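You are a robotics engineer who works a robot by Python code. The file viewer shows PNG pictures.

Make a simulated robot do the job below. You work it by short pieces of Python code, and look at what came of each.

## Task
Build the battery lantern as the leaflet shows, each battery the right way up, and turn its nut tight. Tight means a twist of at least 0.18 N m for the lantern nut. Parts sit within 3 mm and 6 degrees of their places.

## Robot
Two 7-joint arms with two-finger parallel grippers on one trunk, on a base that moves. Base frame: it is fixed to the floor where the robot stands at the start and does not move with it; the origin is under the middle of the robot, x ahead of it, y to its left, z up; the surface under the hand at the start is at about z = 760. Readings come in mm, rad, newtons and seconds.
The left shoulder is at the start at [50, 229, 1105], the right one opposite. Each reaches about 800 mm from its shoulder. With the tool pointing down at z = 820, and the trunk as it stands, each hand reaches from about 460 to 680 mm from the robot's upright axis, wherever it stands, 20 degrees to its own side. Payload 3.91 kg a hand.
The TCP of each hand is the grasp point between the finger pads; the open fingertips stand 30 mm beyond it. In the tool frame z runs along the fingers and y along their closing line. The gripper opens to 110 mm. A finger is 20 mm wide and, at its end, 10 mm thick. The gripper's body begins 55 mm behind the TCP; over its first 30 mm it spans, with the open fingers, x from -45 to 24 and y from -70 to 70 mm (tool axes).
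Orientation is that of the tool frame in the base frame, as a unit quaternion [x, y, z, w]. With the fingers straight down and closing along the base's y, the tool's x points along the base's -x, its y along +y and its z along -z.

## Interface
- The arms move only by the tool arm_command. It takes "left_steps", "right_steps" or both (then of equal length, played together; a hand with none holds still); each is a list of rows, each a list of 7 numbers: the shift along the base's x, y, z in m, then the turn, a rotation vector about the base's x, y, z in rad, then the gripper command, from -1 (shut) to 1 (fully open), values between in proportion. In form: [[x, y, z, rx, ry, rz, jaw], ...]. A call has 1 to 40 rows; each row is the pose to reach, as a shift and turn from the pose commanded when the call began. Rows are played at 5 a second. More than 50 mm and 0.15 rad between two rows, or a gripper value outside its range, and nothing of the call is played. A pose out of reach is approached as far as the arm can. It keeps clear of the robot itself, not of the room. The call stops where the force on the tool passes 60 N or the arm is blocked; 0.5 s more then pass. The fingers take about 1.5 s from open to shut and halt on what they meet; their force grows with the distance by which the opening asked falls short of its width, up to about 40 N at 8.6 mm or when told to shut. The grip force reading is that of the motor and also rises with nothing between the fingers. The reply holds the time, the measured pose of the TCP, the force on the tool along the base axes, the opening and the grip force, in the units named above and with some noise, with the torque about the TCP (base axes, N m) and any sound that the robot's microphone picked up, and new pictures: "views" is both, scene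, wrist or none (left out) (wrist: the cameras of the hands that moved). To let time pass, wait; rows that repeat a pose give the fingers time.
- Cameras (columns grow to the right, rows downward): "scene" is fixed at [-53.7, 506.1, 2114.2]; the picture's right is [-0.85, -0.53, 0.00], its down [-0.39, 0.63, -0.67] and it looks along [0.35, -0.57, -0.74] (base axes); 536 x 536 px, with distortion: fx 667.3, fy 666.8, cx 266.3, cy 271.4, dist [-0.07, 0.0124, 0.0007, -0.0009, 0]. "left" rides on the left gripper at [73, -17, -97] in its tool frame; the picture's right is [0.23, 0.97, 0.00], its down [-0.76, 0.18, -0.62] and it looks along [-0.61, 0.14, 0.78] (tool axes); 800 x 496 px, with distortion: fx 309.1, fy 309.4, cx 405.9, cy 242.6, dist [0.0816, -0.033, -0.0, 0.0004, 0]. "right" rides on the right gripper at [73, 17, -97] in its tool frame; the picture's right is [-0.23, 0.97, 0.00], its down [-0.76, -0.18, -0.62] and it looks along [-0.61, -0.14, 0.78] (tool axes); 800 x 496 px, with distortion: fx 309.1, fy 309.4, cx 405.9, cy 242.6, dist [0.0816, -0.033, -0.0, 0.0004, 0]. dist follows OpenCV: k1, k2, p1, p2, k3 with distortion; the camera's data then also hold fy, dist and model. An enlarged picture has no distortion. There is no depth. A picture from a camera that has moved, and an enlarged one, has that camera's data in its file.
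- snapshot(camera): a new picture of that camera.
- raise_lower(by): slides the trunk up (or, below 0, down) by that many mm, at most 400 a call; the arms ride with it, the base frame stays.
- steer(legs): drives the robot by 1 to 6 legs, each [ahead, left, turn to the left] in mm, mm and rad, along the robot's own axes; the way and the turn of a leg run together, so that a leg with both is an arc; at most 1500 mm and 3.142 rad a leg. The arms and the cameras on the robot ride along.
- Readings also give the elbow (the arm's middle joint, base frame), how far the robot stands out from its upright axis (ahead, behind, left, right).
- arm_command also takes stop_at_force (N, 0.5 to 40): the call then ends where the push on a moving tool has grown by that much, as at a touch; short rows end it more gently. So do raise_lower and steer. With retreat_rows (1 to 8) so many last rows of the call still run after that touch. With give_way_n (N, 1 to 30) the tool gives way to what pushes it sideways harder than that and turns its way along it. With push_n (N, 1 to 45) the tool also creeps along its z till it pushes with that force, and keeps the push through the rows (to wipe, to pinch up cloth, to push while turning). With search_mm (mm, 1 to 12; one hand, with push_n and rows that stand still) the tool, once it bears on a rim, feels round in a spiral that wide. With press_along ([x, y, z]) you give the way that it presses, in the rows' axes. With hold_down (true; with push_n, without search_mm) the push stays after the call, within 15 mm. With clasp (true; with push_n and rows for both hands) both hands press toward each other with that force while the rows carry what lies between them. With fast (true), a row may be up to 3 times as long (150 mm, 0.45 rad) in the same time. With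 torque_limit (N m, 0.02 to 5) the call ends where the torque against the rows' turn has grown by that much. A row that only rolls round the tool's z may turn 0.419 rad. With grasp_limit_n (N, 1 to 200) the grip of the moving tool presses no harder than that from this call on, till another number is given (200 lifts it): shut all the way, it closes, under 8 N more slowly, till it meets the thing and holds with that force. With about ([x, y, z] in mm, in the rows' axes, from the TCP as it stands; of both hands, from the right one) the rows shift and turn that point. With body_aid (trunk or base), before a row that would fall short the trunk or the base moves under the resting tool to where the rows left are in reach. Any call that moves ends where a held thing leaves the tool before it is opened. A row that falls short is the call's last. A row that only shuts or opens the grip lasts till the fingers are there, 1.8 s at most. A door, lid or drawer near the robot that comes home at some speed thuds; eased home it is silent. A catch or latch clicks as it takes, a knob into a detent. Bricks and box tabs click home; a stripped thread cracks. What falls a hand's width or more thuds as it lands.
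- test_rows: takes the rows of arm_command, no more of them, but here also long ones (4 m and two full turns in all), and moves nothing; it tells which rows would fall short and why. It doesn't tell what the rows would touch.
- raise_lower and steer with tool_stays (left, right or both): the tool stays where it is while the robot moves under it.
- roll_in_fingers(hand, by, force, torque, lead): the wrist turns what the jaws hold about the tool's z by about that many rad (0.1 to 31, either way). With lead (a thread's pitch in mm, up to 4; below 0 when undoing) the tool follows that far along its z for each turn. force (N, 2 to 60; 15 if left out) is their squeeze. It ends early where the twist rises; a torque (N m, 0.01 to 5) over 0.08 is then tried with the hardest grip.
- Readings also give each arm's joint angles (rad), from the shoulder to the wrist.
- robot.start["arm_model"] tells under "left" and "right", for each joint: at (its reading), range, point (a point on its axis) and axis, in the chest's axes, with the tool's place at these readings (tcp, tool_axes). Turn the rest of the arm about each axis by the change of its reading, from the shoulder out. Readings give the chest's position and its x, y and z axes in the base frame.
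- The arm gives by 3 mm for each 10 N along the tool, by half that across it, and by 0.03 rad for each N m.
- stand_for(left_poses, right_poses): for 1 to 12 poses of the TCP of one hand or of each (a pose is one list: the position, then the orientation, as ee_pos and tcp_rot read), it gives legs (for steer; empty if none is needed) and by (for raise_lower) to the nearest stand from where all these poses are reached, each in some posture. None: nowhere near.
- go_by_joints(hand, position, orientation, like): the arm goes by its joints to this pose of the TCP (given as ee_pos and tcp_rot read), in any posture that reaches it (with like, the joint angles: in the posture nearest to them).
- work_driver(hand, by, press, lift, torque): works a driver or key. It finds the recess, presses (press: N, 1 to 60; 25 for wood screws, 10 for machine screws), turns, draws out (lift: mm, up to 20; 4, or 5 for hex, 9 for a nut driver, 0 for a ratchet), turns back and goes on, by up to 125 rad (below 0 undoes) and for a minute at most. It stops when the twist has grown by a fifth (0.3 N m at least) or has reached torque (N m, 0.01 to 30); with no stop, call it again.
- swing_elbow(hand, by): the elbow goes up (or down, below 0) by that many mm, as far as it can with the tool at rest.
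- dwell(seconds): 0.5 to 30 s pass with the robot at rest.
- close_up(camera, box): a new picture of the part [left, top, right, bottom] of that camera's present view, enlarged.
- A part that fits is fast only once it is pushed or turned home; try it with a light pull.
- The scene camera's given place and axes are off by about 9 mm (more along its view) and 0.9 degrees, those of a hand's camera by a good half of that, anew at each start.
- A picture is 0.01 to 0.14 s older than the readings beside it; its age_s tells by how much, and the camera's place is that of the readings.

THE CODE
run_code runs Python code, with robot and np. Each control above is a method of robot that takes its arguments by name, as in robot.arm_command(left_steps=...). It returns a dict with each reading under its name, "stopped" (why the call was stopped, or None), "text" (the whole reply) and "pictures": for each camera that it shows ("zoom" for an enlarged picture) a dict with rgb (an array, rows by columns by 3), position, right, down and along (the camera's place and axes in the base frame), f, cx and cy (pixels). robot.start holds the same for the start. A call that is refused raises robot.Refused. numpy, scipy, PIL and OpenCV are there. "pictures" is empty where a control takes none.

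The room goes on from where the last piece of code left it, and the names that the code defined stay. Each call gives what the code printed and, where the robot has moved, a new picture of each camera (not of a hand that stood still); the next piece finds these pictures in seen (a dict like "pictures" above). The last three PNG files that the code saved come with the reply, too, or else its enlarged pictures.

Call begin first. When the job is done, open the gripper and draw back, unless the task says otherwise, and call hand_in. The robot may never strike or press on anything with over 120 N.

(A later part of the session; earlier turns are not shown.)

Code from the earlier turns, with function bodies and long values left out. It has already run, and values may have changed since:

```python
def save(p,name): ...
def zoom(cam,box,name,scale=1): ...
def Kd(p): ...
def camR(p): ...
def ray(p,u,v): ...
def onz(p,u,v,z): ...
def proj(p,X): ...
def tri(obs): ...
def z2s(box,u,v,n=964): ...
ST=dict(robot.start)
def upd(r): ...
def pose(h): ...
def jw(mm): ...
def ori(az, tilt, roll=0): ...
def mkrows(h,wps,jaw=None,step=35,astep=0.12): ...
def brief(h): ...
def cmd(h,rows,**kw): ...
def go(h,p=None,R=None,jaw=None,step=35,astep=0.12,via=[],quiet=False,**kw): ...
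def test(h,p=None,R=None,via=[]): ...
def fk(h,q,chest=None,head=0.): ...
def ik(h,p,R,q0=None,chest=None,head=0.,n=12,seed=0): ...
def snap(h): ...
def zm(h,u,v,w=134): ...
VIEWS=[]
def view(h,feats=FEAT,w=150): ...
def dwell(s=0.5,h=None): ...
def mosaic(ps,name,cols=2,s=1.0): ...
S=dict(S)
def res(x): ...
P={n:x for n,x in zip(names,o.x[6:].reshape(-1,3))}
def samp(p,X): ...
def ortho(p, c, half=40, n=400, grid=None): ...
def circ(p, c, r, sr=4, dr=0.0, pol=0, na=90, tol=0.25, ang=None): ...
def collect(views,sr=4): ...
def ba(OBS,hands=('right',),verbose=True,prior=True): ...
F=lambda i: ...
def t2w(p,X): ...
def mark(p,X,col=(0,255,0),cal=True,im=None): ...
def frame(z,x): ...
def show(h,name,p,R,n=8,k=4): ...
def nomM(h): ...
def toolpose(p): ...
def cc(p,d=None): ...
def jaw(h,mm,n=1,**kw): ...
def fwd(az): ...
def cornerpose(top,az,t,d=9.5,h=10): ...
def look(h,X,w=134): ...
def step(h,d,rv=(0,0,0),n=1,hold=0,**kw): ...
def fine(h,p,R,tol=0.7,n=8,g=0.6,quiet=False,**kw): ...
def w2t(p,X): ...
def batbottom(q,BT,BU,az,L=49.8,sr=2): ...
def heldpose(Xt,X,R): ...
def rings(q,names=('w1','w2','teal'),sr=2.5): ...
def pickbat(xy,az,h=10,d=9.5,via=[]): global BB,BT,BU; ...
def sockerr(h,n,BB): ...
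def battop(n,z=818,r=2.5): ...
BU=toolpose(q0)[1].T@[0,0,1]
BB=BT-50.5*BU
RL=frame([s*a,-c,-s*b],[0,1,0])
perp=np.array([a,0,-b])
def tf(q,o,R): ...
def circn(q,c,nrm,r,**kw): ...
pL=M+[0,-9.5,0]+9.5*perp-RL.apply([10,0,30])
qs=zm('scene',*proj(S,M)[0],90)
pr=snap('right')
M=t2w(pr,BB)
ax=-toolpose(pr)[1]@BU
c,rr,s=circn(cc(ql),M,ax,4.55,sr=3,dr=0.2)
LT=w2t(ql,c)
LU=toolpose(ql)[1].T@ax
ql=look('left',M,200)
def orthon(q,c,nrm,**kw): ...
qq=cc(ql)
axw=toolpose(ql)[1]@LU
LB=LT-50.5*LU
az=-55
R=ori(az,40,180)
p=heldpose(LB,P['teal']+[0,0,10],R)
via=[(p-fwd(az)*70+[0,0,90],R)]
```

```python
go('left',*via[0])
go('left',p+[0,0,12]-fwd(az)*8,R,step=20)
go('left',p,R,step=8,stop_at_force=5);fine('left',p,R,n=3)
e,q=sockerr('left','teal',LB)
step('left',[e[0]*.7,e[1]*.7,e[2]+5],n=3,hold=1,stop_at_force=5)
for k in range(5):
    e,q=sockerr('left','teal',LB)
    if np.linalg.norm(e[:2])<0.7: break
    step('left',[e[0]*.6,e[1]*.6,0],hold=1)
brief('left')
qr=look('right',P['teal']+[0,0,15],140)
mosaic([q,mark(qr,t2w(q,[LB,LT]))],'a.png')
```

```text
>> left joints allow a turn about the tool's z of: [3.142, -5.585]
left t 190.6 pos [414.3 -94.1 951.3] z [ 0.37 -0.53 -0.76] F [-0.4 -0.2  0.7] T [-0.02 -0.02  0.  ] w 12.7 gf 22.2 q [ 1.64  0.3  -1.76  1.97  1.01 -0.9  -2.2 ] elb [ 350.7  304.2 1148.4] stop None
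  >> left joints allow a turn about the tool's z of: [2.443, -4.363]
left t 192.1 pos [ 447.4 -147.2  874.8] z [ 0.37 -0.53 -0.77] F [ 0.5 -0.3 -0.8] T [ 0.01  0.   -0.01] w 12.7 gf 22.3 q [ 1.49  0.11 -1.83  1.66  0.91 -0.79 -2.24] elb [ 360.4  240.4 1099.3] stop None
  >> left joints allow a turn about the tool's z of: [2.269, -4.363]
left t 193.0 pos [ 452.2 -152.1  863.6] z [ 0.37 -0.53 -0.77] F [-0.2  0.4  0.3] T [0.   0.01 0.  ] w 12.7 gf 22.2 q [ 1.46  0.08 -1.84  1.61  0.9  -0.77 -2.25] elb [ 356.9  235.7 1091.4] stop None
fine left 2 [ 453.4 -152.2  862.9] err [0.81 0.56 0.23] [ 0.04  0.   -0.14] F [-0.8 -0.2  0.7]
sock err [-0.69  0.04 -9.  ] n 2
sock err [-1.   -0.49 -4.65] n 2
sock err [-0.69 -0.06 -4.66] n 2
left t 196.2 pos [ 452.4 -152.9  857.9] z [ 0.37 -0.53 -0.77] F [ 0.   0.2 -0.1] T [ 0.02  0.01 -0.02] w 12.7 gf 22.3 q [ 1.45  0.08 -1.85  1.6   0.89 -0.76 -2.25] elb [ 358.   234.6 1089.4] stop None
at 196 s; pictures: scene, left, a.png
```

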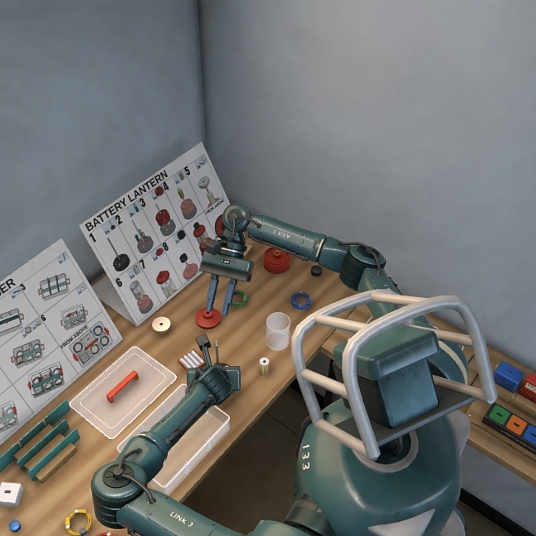

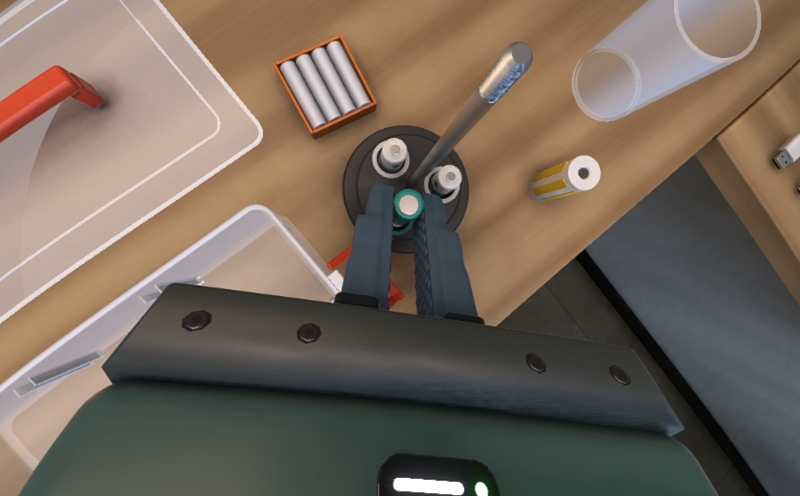

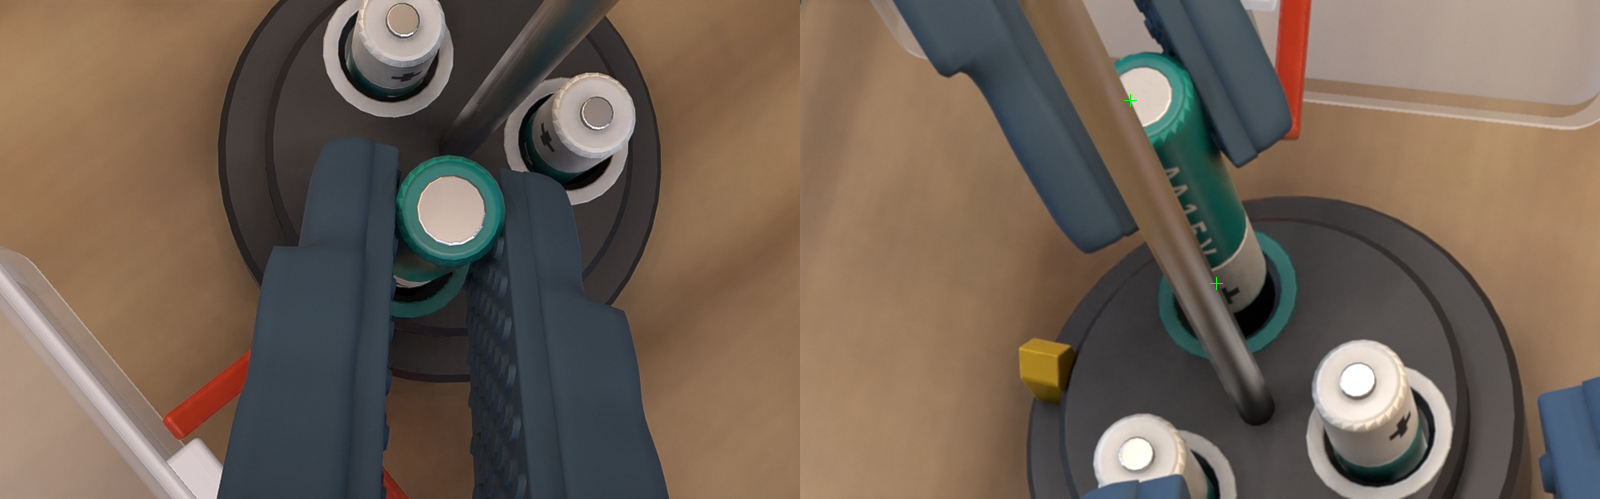

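```python
r=step('left',[-0.4,0,-13],n=7,stop_at_force=5);brief('left')
if not r['stopped']:
    r=step('left',[0,0,830.5-pose('left')[0][2]],n=8,stop_at_force=5);brief('left')
e,q=sockerr('left','teal',LB);qr=look('right',P['teal']+[0,0,15],140)
mosaic([q,qr],'a.png')
```

```text
left t 198.0 pos [ 452.4 -153.   844.9] z [ 0.37 -0.53 -0.77] F [-0.5 -0.4  1. ] T [-0.01  0.    0.03] w 12.7 gf 22.3 q [ 1.43  0.07 -1.86  1.58  0.87 -0.74 -2.24] elb [ 357.9  232.4 1081.7] stop None
left t 200.0 pos [ 451.6 -152.9  831. ] z [ 0.37 -0.53 -0.77] F [-0.3  0.8  0.4] T [-0.01  0.   -0.03] w 12.7 gf 22.6 q [ 1.4   0.07 -1.87  1.56  0.83 -0.73 -2.23] elb [ 353.1  229.6 1071. ] stop None
sock err [ 0.72 -0.13 21.66] n 2
at 200 s; pictures: scene, left, a.png
```

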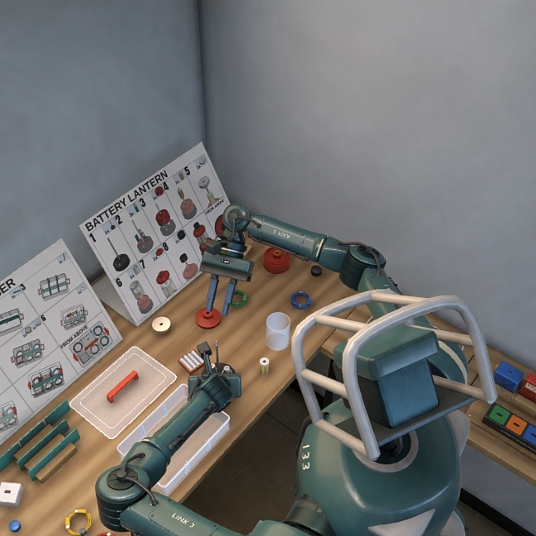

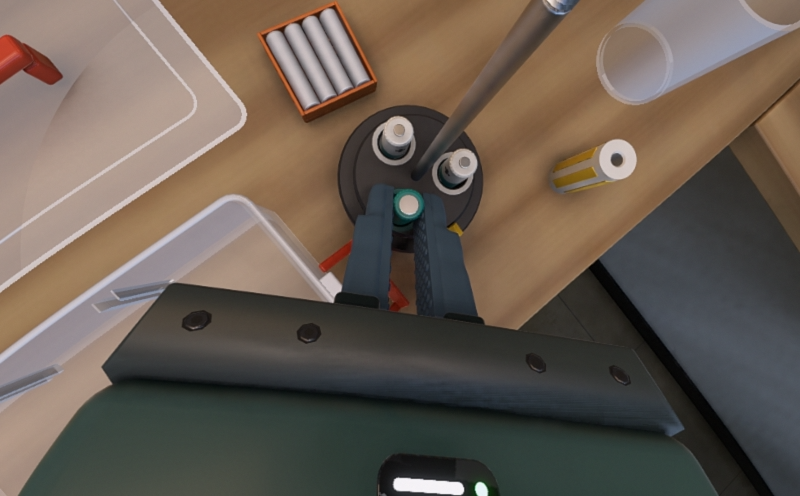

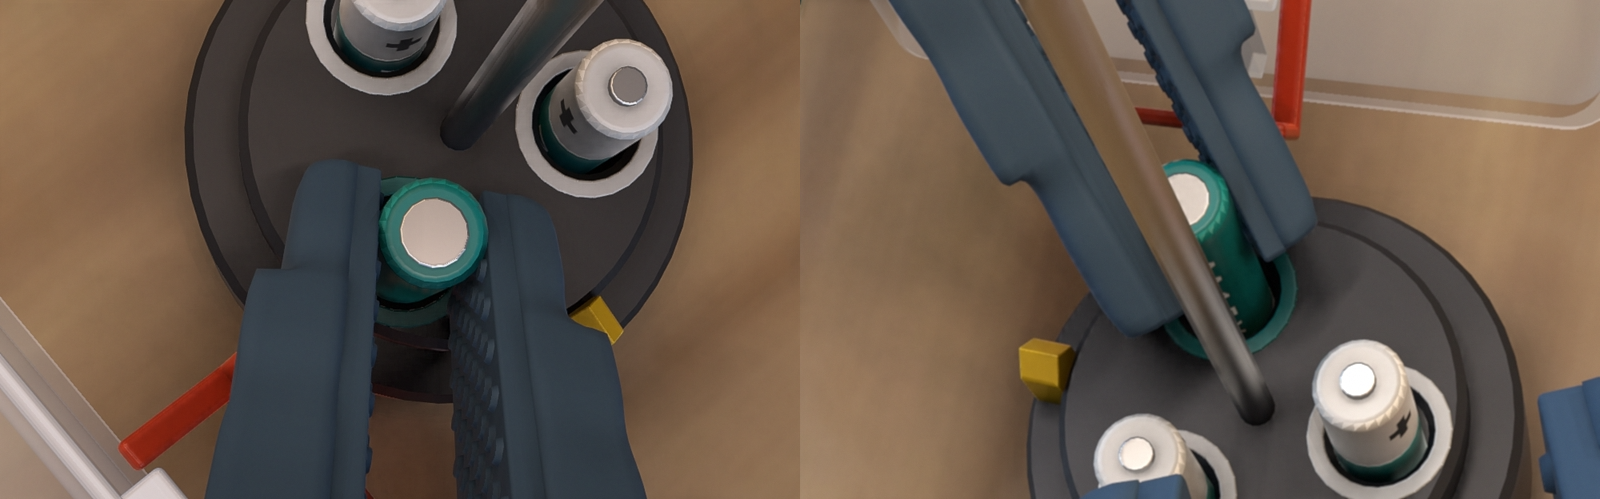

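```python
step('left',[0.3,0,-1.2],n=2,stop_at_force=4)
jaw('left',21);dwell(0.5)
pos,R=pose('left')
go('left',pos-fwd(-55)*15+[0,0,25],R,step=10)
go('left',[430,-110,930],ori(-55,48,180),jaw=1.0)
go('right',[540,-270,940],ori(120,45,180),jaw=1.0);dwell(0.5)
battop('w1');battop('w2');battop('teal',r=4.55)
```

```text
>> left joints allow a turn about the tool's z of: [2.094, -3.84]
left t 201.4 pos [ 451.7 -152.2  829.2] z [ 0.37 -0.53 -0.77] F [ 0.  -0.3  0.8] T [ 0.03  0.01 -0.01] w 20.9 gf 0.1 q [ 1.4   0.07 -1.88  1.55  0.83 -0.73 -2.23] elb [ 354.4  234.1 1069.6] stop None
  >> left joints allow a turn about the tool's z of: [2.269, -4.189]
left t 202.9 pos [ 442.7 -140.   855.6] z [ 0.37 -0.53 -0.77] F [ 0.7  0.7 -0.6] T [0.03 0.   0.  ] w 20.9 gf 0.1 q [ 1.45  0.12 -1.85  1.66  0.85 -0.77 -2.21] elb [ 353.7  249.9 1087.2] stop None
  >> left joints allow a turn about the tool's z of: [2.793, -4.189]
left t 204.0 pos [ 429.1 -110.9  929.6] z [ 0.42 -0.61 -0.67] F [ 0.3  0.3 -0.4] T [0. 0. 0.] w 93.2 gf 1.4 q [ 1.53  0.3  -1.77  1.93  0.76 -0.81 -2.11] elb [ 350.7  299.8 1114.5] stop None
  >> right joints allow a turn about the tool's z of: [4.887, -1.047]
right t 205.1 pos [ 539.8 -269.9  941.5] z [-0.35  0.62 -0.71] F [0.  0.2 1.1] T [0.02 0.03 0.01] w 94.3 gf 1.5 q [ 1.29  0.61 -1.08  0.76 -1.21  1.92 -1.86] elb [ 304.2 -392.7 1065.7] stop None
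[ 457.12 -203.18  818.  ] 2.441248259305795 0.7777777777777778
[ 456.55 -203.62  818.  ] 2.687536070646477 0.8333333333333334
(array([ 456.83, -203.36,  818.08]), [0.35, 0.35])
[ 489.29 -190.56  818.  ] 2.47935784205757 1.0
[ 488.94 -190.97  818.  ] 2.706390048105301 0.9666666666666667
(array([ 489.12, -190.76,  818.17]), [0.25, 0.25])
[ 462.05 -167.71  818.  ] 4.37096715484482 1.0
[ 461.62 -167.95  818.  ] 4.348098680986347 1.0
(array([ 461.83, -167.82,  817.98]), [0.24, 0.24])
at 206 s; pictures: scene, right, left, b.png
```

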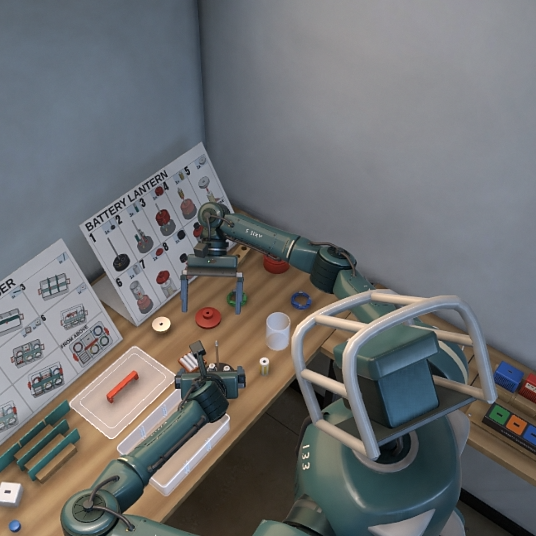

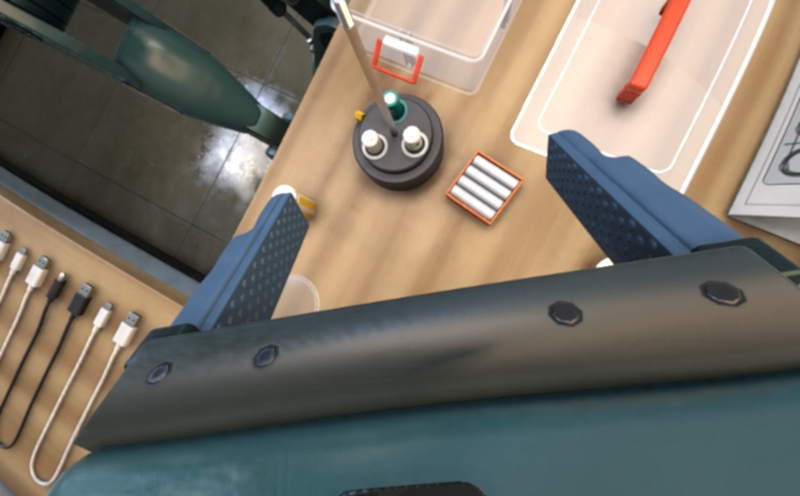

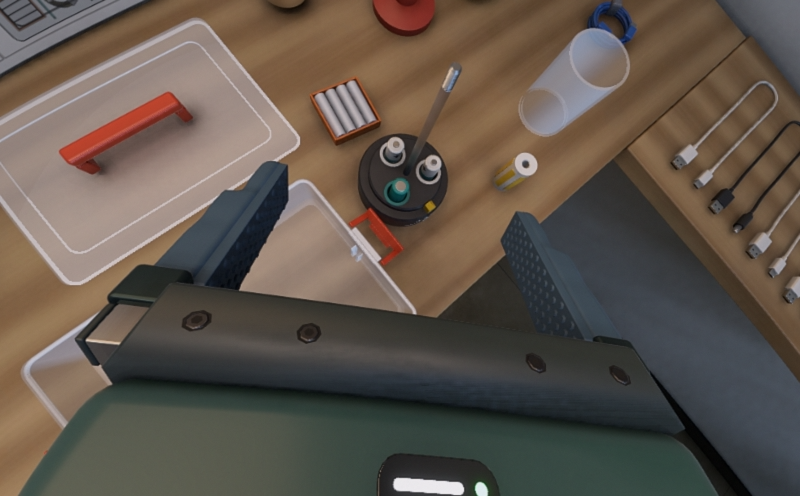

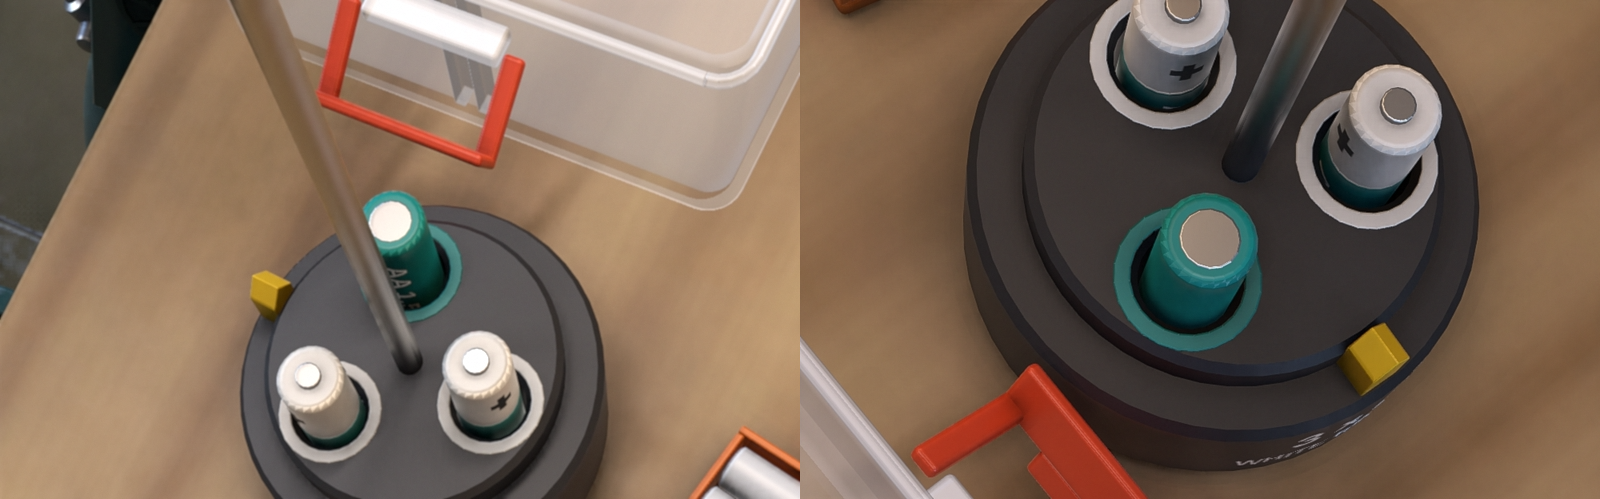

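```python
go('right',[560,-420,930],ori(30,45,180))
HV=[]
for p,R in [([520,-560,900],ori(-25,45,180)),([590,-625,880],ori(-40,33,180))]:
    test('right',p,R);go('right',p,R);dwell(0.5)
    HV.append(look('right',[553.7,-591,790],260))
mosaic(HV,'a.png')
```

```text
>> right joints allow a turn about the tool's z of: [3.491, -2.443]
right t 208.8 pos [ 558.  -420.6  930.6] z [ 0.61  0.35 -0.71] F [ 1.1 -0.8  0.1] T [-0.03  0.    0.02] w 110.1 gf 0.1 q [ 1.    1.28 -1.06  1.5  -1.39  0.8  -0.48] elb [ 144.6 -520.8 1080.5] stop None
every row is in reach
  >> right joints allow a turn about the tool's z of: [2.094, -3.84]
right t 210.8 pos [ 522.2 -560.4  899.1] z [ 0.64 -0.3  -0.71] F [ 0.2  0.5 -0.6] T [-0.02  0.01  0.02] w 110.1 gf 0.0 q [ 0.9   1.42 -1.1   1.59 -2.28  0.78  0.91] elb [ 104.1 -530.5 1094.4] stop None
every row is in reach
  >> right joints allow a turn about the tool's z of: [2.443, -3.665]
right t 212.5 pos [ 589.1 -623.   881. ] z [ 0.41 -0.35 -0.84] F [ 0.3 -0.2  0.2] T [-0.02  0.    0.02] w 110.1 gf 0.0 q [ 1.13  0.99 -1.06  0.85 -2.15  1.03  0.59] elb [ 222.5 -479.7 1060.9] stop None
at 213 s; pictures: scene, right, a.png
```

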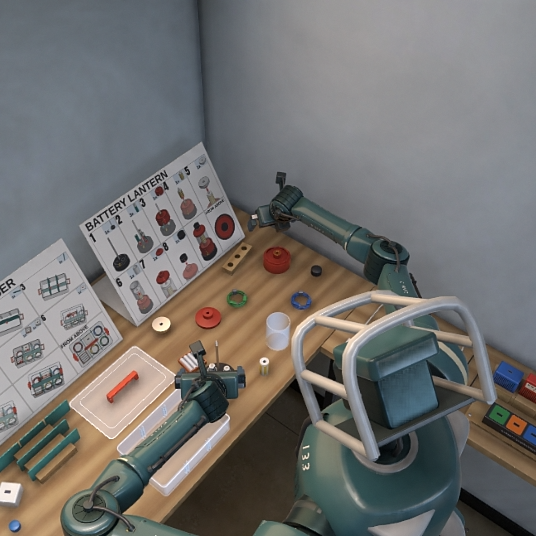

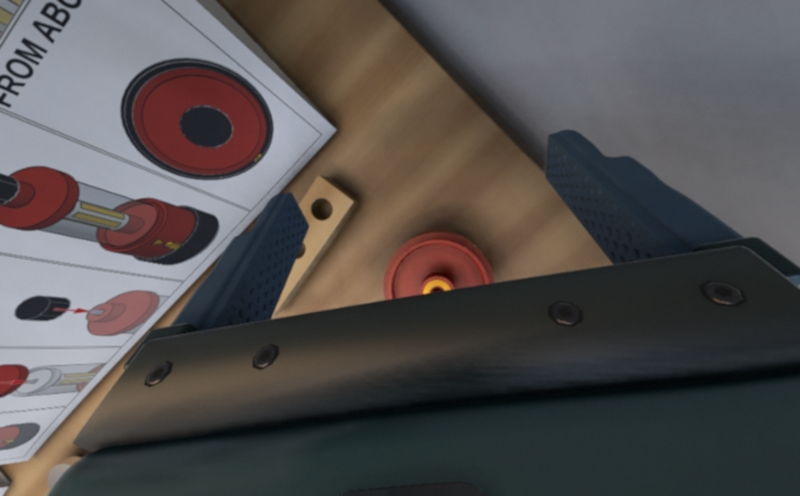

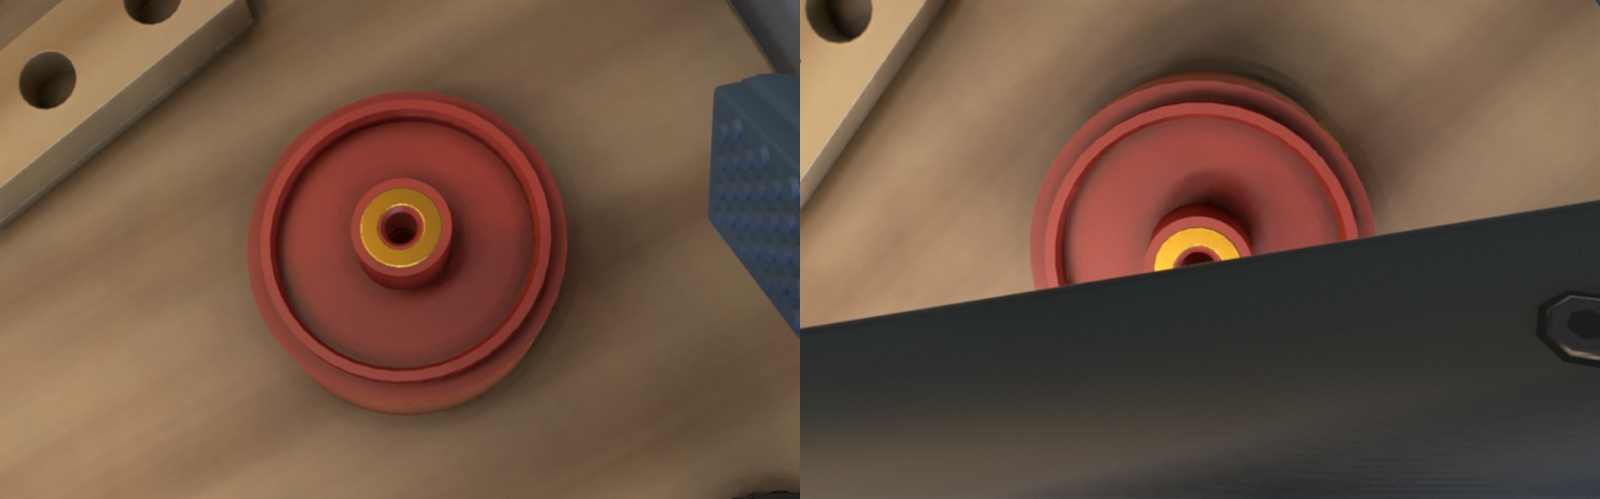

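```python
p=snap('right');q=zm('right',478,245,70);save(q,'a.png')
def multi(ps,c,r,zs=None,it=3,sr=3,dr=1.0,pol=0,ang=None,show=True):
    c=np.array(c,float)
    for k in range(it):
        ob=[];rs=[]
        for q in ps:
            x,rr,s=circ(q,c,r,sr=sr,dr=dr,pol=pol,ang=ang)
            if s>0.35: ob.append((q,*proj(q,x)[0]));rs.append(rr)
        if len(ob)<2: print('too few');return c,r
        c,e=tri(ob);r=np.mean(rs);sr=1.5;dr=0.3
    if show: print(c,round(r,2),e,np.array(rs))
    return c,r
ps=[cc(HV[0]),cc(HV[1]),cc(VIEWS[10]['hous']),cc(VIEWS[8]['hous']),cc(VIEWS[1]['hous'])]
hc,_=multi([ps[0],ps[2],ps[3],ps[4]],[553.7,-591,804],8.6,sr=3)
mosaic([ortho(k,[*hc[:2],z],45,400,[r]) for z,r in((796,33.5),(791,37.5)) for k in(ps[0],ps[1],ps[3],ps[4])],'b.png',4)
```

```text
[ 554.29 -590.71  806.63] 8.81 [0.36, 0.59, 0.66, 0.44] [8.94 8.86 8.77 8.66]
at 213 s; pictures: a.png, b.png
```

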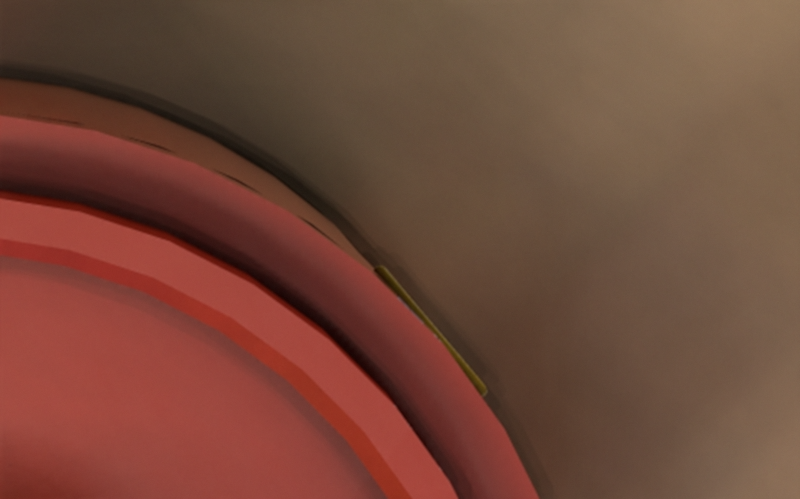

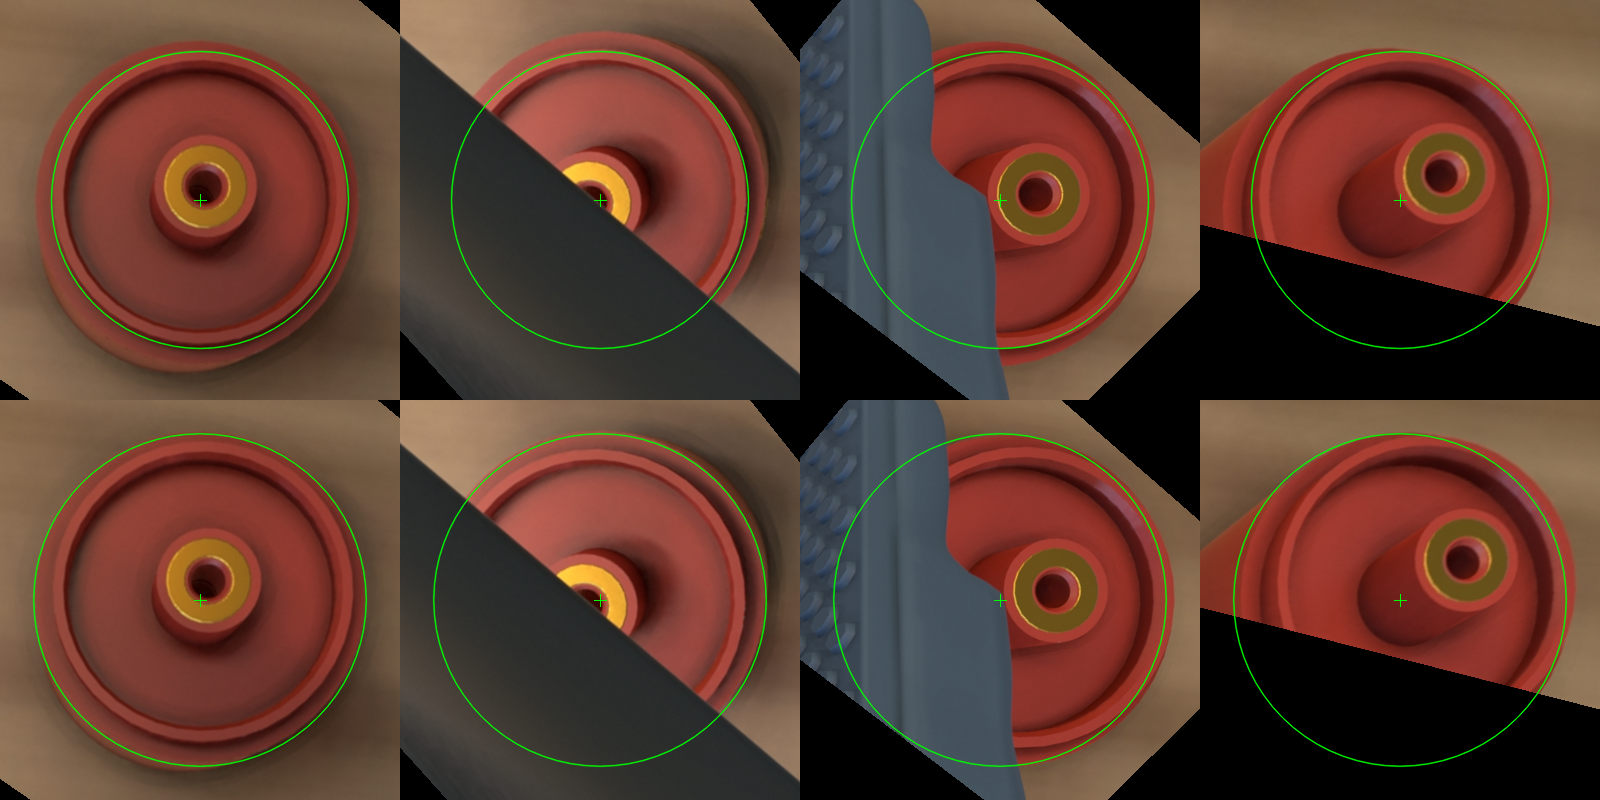

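```python
X=onz(cc(q),432,330,785);N0=np.degrees(np.arctan2(X[1]-hc[1],X[0]-hc[0]));print(X,N0,np.linalg.norm(X[:2]-hc[:2]))
def lowpose(xy,zlow,az,t=45,d=0):
    # the lower fingertip corner at height zlow, d mm past the part's axis
    R=ori(az,t,180);return np.array([xy[0],xy[1],zlow])+d*fwd(az)-R.apply([-10,0,30]),R
p,R=lowpose(hc,794.5,-30);print(p)
go('right',p+[0,0,30],R,jaw=jw(32));fine('right',p+[0,0,30],R,tol=1.0,n=4)
q=look('right',hc,200);c,r,s=circ(cc(q),hc,8.85,sr=3,dr=0.2);print(c,r,s)
p,R=lowpose(c,794.5,-30)
r=go('right',p,R,step=7,stop_at_force=5);fine('right',p,R)
q=look('right',hc,260);c,r,s=circ(cc(q),hc,8.85,sr=3,dr=0.2);print(c,r,s,w2t(q,c));save(q,'a.png')
```

```text
[ 547.94 -627.26  785.  ] -99.86157107238282 37.10038774596916
[ 542.05 -583.64  822.78]
  >> right joints allow a turn about the tool's z of: [2.793, -4.189]
right t 214.0 pos [ 541.3 -582.8  853.2] z [ 0.61 -0.35 -0.71] F [-0.3 -0.2 -0.2] T [ 0.   -0.02  0.  ] w 85.9 gf 0.0 q [ 0.84  1.28 -1.09  1.39 -2.37  0.73  0.96] elb [ 135.6 -522.5 1066.1] stop None
fine right 3 [ 542.4 -584.8  852.8] err [ 0.35 -1.16  0.02] [ 0.02  0.16 -0.26] F [-0.1 -0.2 -0.4]
[ 553.76 -591.75  806.63] 8.792836684267863 1.0
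  >> right joints allow a turn about the tool's z of: [2.793, -4.538]
right t 218.8 pos [ 541.1 -583.7  823.4] z [ 0.61 -0.35 -0.71] F [-0.6 -0.7 -0.1] T [-0.03  0.03  0.01] w 31.9 gf 0.1 q [ 0.81  1.24 -1.13  1.33 -2.41  0.67  1.  ] elb [ 141.8 -517.1 1056.1] stop None
fine right 5 [ 541.8 -584.9  823.2] err [ 0.29 -0.22  0.42] [ 0.18 -0.26 -0.27] F [ 0.2 -0.8  0. ]
[ 555.33 -591.57  806.63] 8.779558359972556 1.0 [-1.39 -1.28 21.99]
at 222 s; pictures: scene, right, a.png
```

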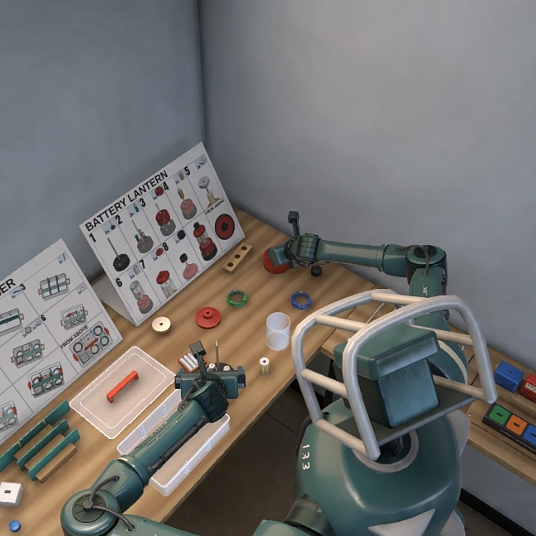

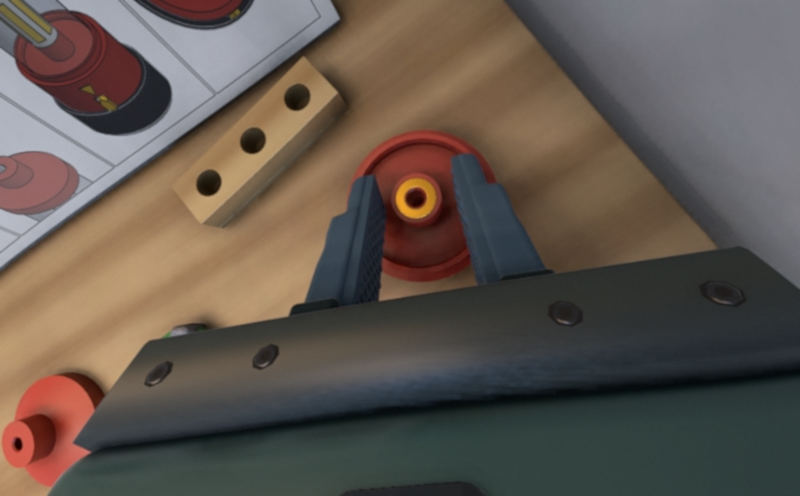

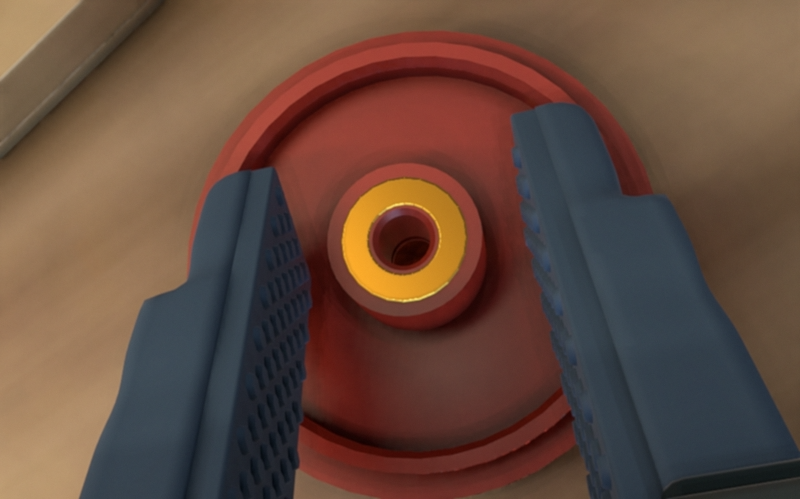

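```python
step('right',fwd(-30)*1.8+fwd(60)*0.6,hold=1)
jaw('right',0,grasp_limit_n=35);dwell(0.5,'right')
F0=np.array(ST['right_wrist_force'])
def inhand(h,c,r,w=260,sr=3,pol=0,dr=0.2):
    q=look(h,c,w);x,rr,s=circ(cc(q),c,r,sr=sr,dr=dr,pol=pol);T=w2t(q,x);U=toolpose(q)[1].T@[0,0,1];print('inhand',x,round(rr,2),round(s,2),T,U);return T,U,q
HT,HU,q0=inhand('right',c,8.8)
r=step('right',[0,0,15],n=4,stop_at_force=8);dwell(1.0,'right');print('dF',np.array(ST['right_wrist_force'])-F0)
step('right',[0,0,75],n=3);dwell(0.5)
p=snap('right');q=look('right',t2w(p,HT),260)
for rr,dz in((8.8,0),(32.7,9.8)):
    for k in(q0,q):
        x,r_,s=circ(cc(k),t2w(k,HT-dz*HU),rr,sr=2,dr=0.4);print(w2t(k,x)+dz*HU,round(r_,2),s)
mosaic([q0,q],'a.png')
```

```text
>> right joints allow a turn about the tool's z of: [2.793, -4.538]
right t 223.2 pos [ 543.7 -584.   823.2] z [ 0.62 -0.36 -0.7 ] F [1.  0.1 0.5] T [ 0.01  0.   -0.01] w 19.5 gf 32.2 q [ 0.81  1.23 -1.12  1.32 -2.43  0.67  1.02] elb [ 142.  -514.5 1056.1] stop None
right t 223.7 pos [ 543.7 -584.   823.2] z [ 0.62 -0.36 -0.7 ] F [-0.3 -0.4  0.6] T [ 0.    0.01 -0.02] w 19.5 gf 31.3 q [ 0.81  1.23 -1.12  1.32 -2.43  0.67  1.02] elb [ 142.  -514.5 1056.1] stop None
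inhand [ 554.67 -590.45  806.63] 8.82 0.98 [-3.45 -0.46 19.9 ] [ 0.71 -0.   -0.7 ]
right t 226.0 pos [ 544.2 -585.8  839.1] z [ 0.62 -0.36 -0.7 ] F [-0.1  0.5 -1.2] T [ 0.    0.   -0.05] w 19.5 gf 31.4 q [ 0.83  1.26 -1.11  1.36 -2.41  0.7   1.  ] elb [ 138.6 -516.7 1062.3] stop None
dF [ 0.2  0.9 -1.8]
[-3.44 -0.46 19.9 ] 8.82 0.9777777777777777
[-3.43 -0.48 19.91] 8.82 0.8777777777777778
[-3.25 -0.4  20.09] 33.1 0.6666666666666666
[-3.25 -0.42 20.1 ] 33.11 0.6555555555555556
at 227 s; pictures: scene, right, a.png
```

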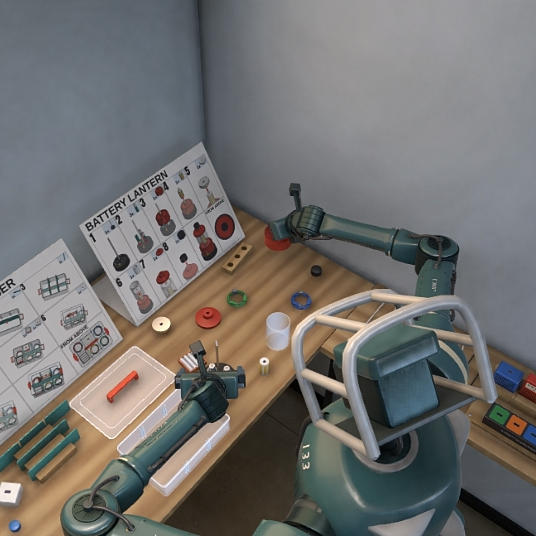

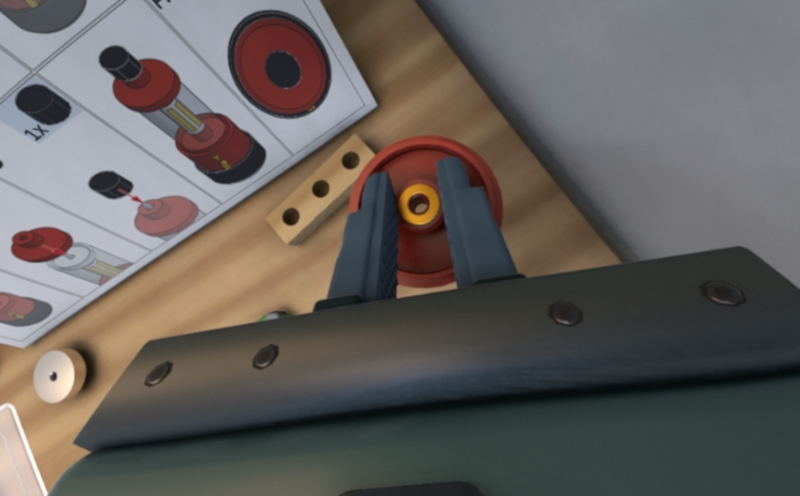

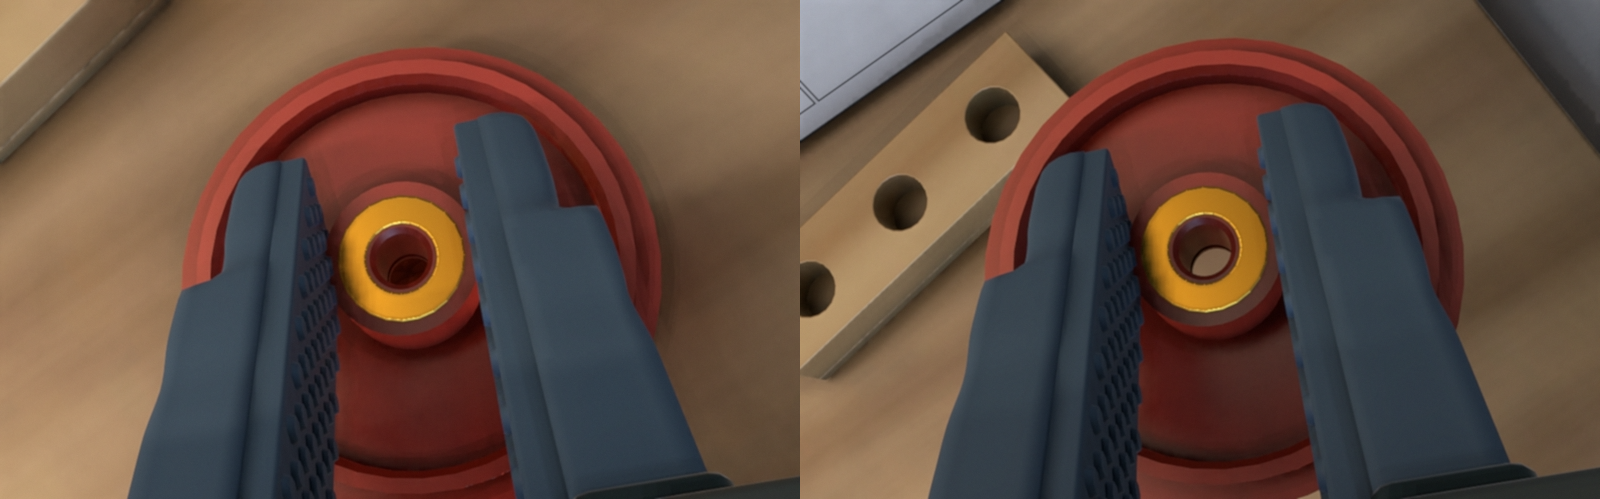

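```python
MID=np.array([517,-300,806.6]);az=100;R=ori(az,45.3,180);p=heldpose(HT,MID,R);print(p,R.apply(HU))
via=[(heldpose(HT,[550,-440,900],ori(35,45,180)),ori(35,45,180)),(p+[0,0,85],R)]
test('right',p,R,via=via)
go('right',*via[1],via=via[:1],astep=0.1)
go('right',p+[0,0,30],R,step=20)
p_=snap('right');qs=zm('scene',*proj(S,MID+[0,0,10])[0],130);save(qs,'a.png')
```

```text
[ 519.49 -311.46  823.05] [-0.  0.  1.]
every row is in reach
  >> right joints allow a turn about the tool's z of: [4.712, -1.396]
right t 232.6 pos [ 519.  -309.1  907.9] z [-0.12  0.7  -0.71] F [ 0.   0.1 -0.7] T [0.02 0.02 0.01] w 19.5 gf 31.9 q [ 1.08  0.87 -0.99  1.07 -1.14  1.62 -1.61] elb [ 240.8 -453.6 1048.3] stop None
  >> right joints allow a turn about the tool's z of: [4.887, -1.222]
right t 233.7 pos [ 520.5 -312.1  852.8] z [-0.13  0.7  -0.71] F [-0.1  0.4  0.7] T [-0.03 -0.02  0.02] w 19.5 gf 31.5 q [ 1.02  0.81 -1.01  0.95 -1.17  1.58 -1.73] elb [ 246.2 -444.  1026.6] stop None
at 234 s; pictures: scene, right, a.png
```

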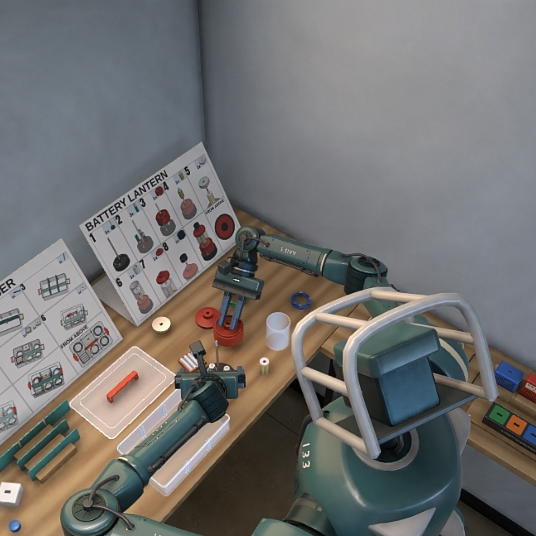

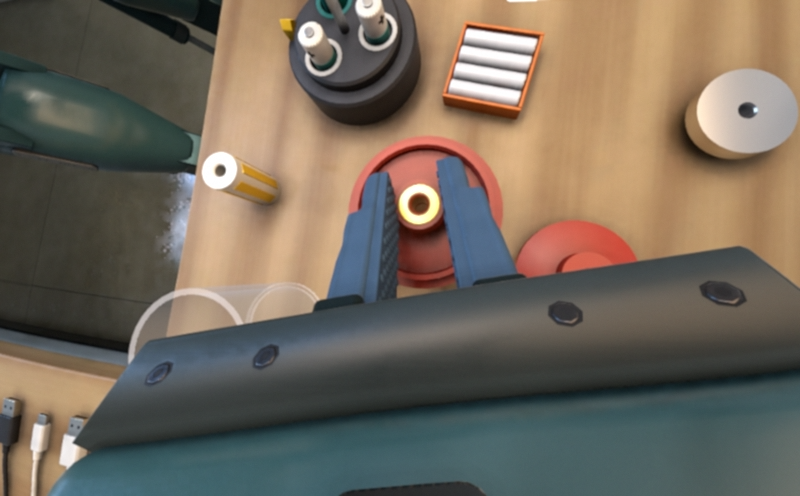

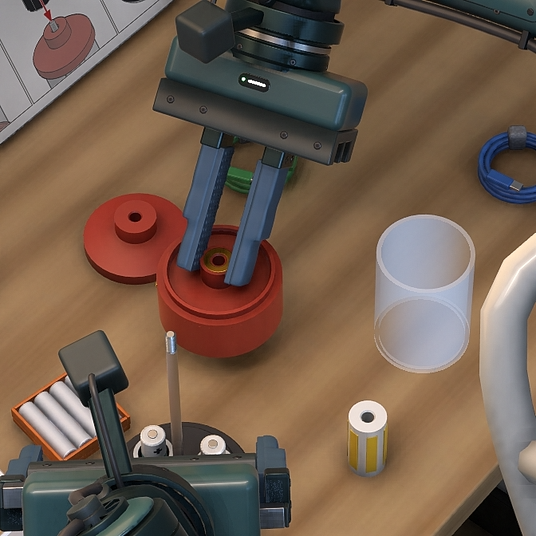

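```python
X,e=tri([(F(0),330,113),(F(7),320,167),(F(18),593,104),(F(17),632,53),(F(14),112,175)]);print(X,e)
ps=[cc(VIEWS[i]['full']) for i in(0,7,18,17,14)]+[cc(VIEWS[0]['globe']),cc(VIEWS[7]['globe'])]
gc,gr=multi(ps,X,28.5,sr=2,dr=1.5,pol=1)
mosaic([ortho(k,gc,40,300,[gr]) for k in ps],'a.png',4)
print('body corners',[p+R.apply([-45,y,-55]) for y in(-70,70)])
```

```text
[ 416.6  -368.05  838.95] [1.95, 1.53, 0.81, 2.07, 0.37]
[ 416.84 -368.7   839.55] 29.17 [0.86, 0.34, 0.84, 0.82, 0.41, 0.67, 0.04] [29.12 29.27 29.3  29.13 29.32 28.94 29.1 ]
body corners [array([ 462.84, -393.29,  829.75]), array([ 600.71, -368.98,  829.75])]
at 234 s; pictures: a.png
```

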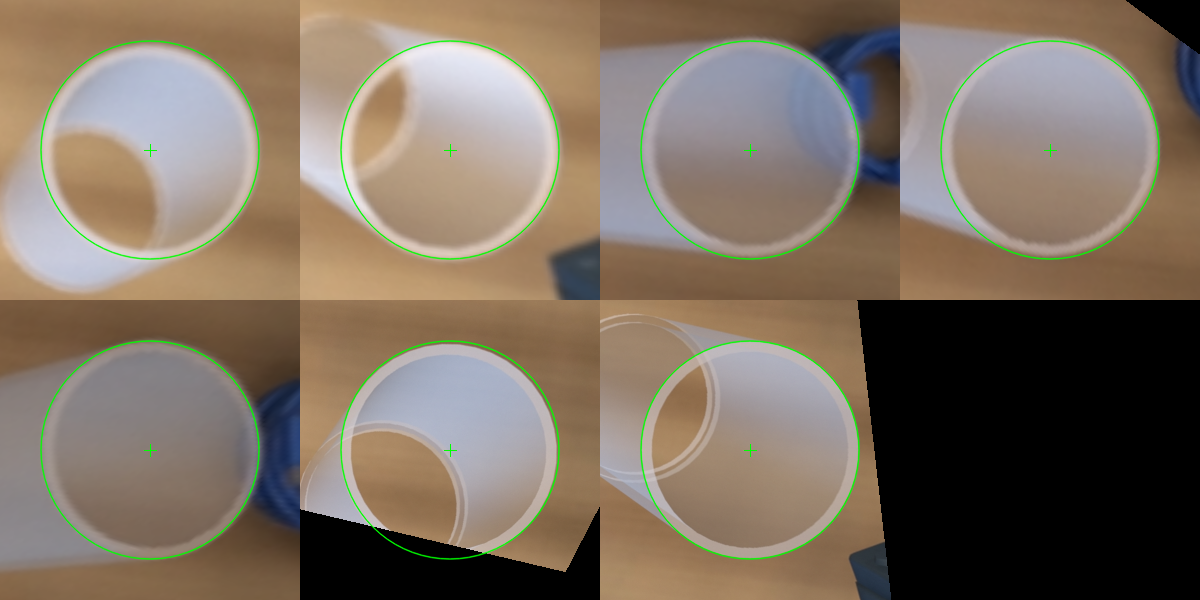

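```python
go('right',p+[0,0,5],R,step=12)
r=step('right',[0,0,-9],n=9,stop_at_force=3);brief('right')
dwell(0.5,'right')
jaw('right',32);pos,_=pose('right')
go('right',pos+[0,0,50],R,step=15)
q=look('right',MID,260);c,r_,s=circ(cc(q),MID,8.8,sr=3,dr=0.2);print(c,r_,s);MID=c
Rv=ori(-50,0,180);pv=np.array([c[0],c[1],794.5+30])
test('right',pv,Rv,via=[(pv+[0,0,50],ori(60,10,180)),(pv+[0,0,50],Rv)])
go('right',pv+[0,0,35],Rv,via=[(pv+[0,0,50],ori(60,10,180))],astep=0.14);fine('right',pv+[0,0,35],Rv,tol=1,n=3)
q=look('right',MID,260);c,r_,s=circ(cc(q),MID,8.8,sr=3,dr=0.2);print(c,r_,s);save(q,'a.png')
```

```text
>> right joints allow a turn about the tool's z of: [4.887, -1.222]
right t 234.8 pos [ 517.9 -313.1  826.4] z [-0.12  0.7  -0.7 ] F [ 0.2  1.  -1.2] T [-0.02  0.01 -0.03] w 19.5 gf 31.4 q [ 0.98  0.79 -1.01  0.91 -1.18  1.55 -1.78] elb [ 246.9 -438.2 1014.6] stop None
right t 236.4 pos [ 518.4 -313.7  823.8] z [-0.12  0.7  -0.7 ] F [0.2 0.3 0.3] T [ 0.02  0.02 -0.03] w 19.5 gf 31.3 q [ 0.98  0.79 -1.02  0.9  -1.18  1.55 -1.8 ] elb [ 247.  -436.1 1015.7] stop stopped in row 6 (right hand): the force on the tool changed by as much as was asked; the commanded pose now lies on the row's line, as far along as the tool got
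right t 236.9 pos [ 518.4 -313.8  823.8] z [-0.12  0.7  -0.7 ] F [-0.2 -0.2  0. ] T [ 0.02  0.02 -0.01] w 19.5 gf 31.4 q [ 0.98  0.79 -1.02  0.9  -1.18  1.55 -1.8 ] elb [ 247.  -436.1 1015.7] stop None
  >> right joints allow a turn about the tool's z of: [4.887, -1.222]
right t 237.5 pos [ 518.3 -313.9  823.8] z [-0.12  0.7  -0.7 ] F [0.8 0.6 0. ] T [ 0.03  0.   -0.01] w 32.6 gf 0.1 q [ 0.98  0.79 -1.02  0.9  -1.18  1.55 -1.8 ] elb [ 247.  -436.1 1015.7] stop None
  >> right joints allow a turn about the tool's z of: [4.712, -1.222]
right t 238.8 pos [ 518.4 -313.4  874.2] z [-0.12  0.7  -0.7 ] F [-0.6  1.1  0.2] T [ 0.   -0.01 -0.02] w 32.6 gf 0.2 q [ 1.03  0.85 -0.99  1.01 -1.16  1.6  -1.68] elb [ 244.9 -449.3 1034.4] stop None
[ 517.26 -302.18  806.6 ] 8.762055681753992 1.0
every row is in reach
  >> right joints allow a turn about the tool's z of: [1.571, -4.363]
right t 243.4 pos [ 518.4 -301.3  858.8] z [ 0.01 -0.   -1.  ] F [-0.6  0.4 -0.4] T [ 0.01  0.   -0.01] w 32.6 gf 0.0 q [ 1.13  0.83 -1.18  1.46 -1.87  1.59  1.45] elb [ 254.5 -445.5 1045.9] stop None
fine right 2 [ 517.9 -303.   859.1] err [ 0.64 -0.82 -0.4 ] [-0.16  0.2  -0.21] F [0.1 0.4 0.1]
[ 518.1  -302.97  806.6 ] 8.726310836175703 1.0
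at 245 s; pictures: scene, right, a.png
```

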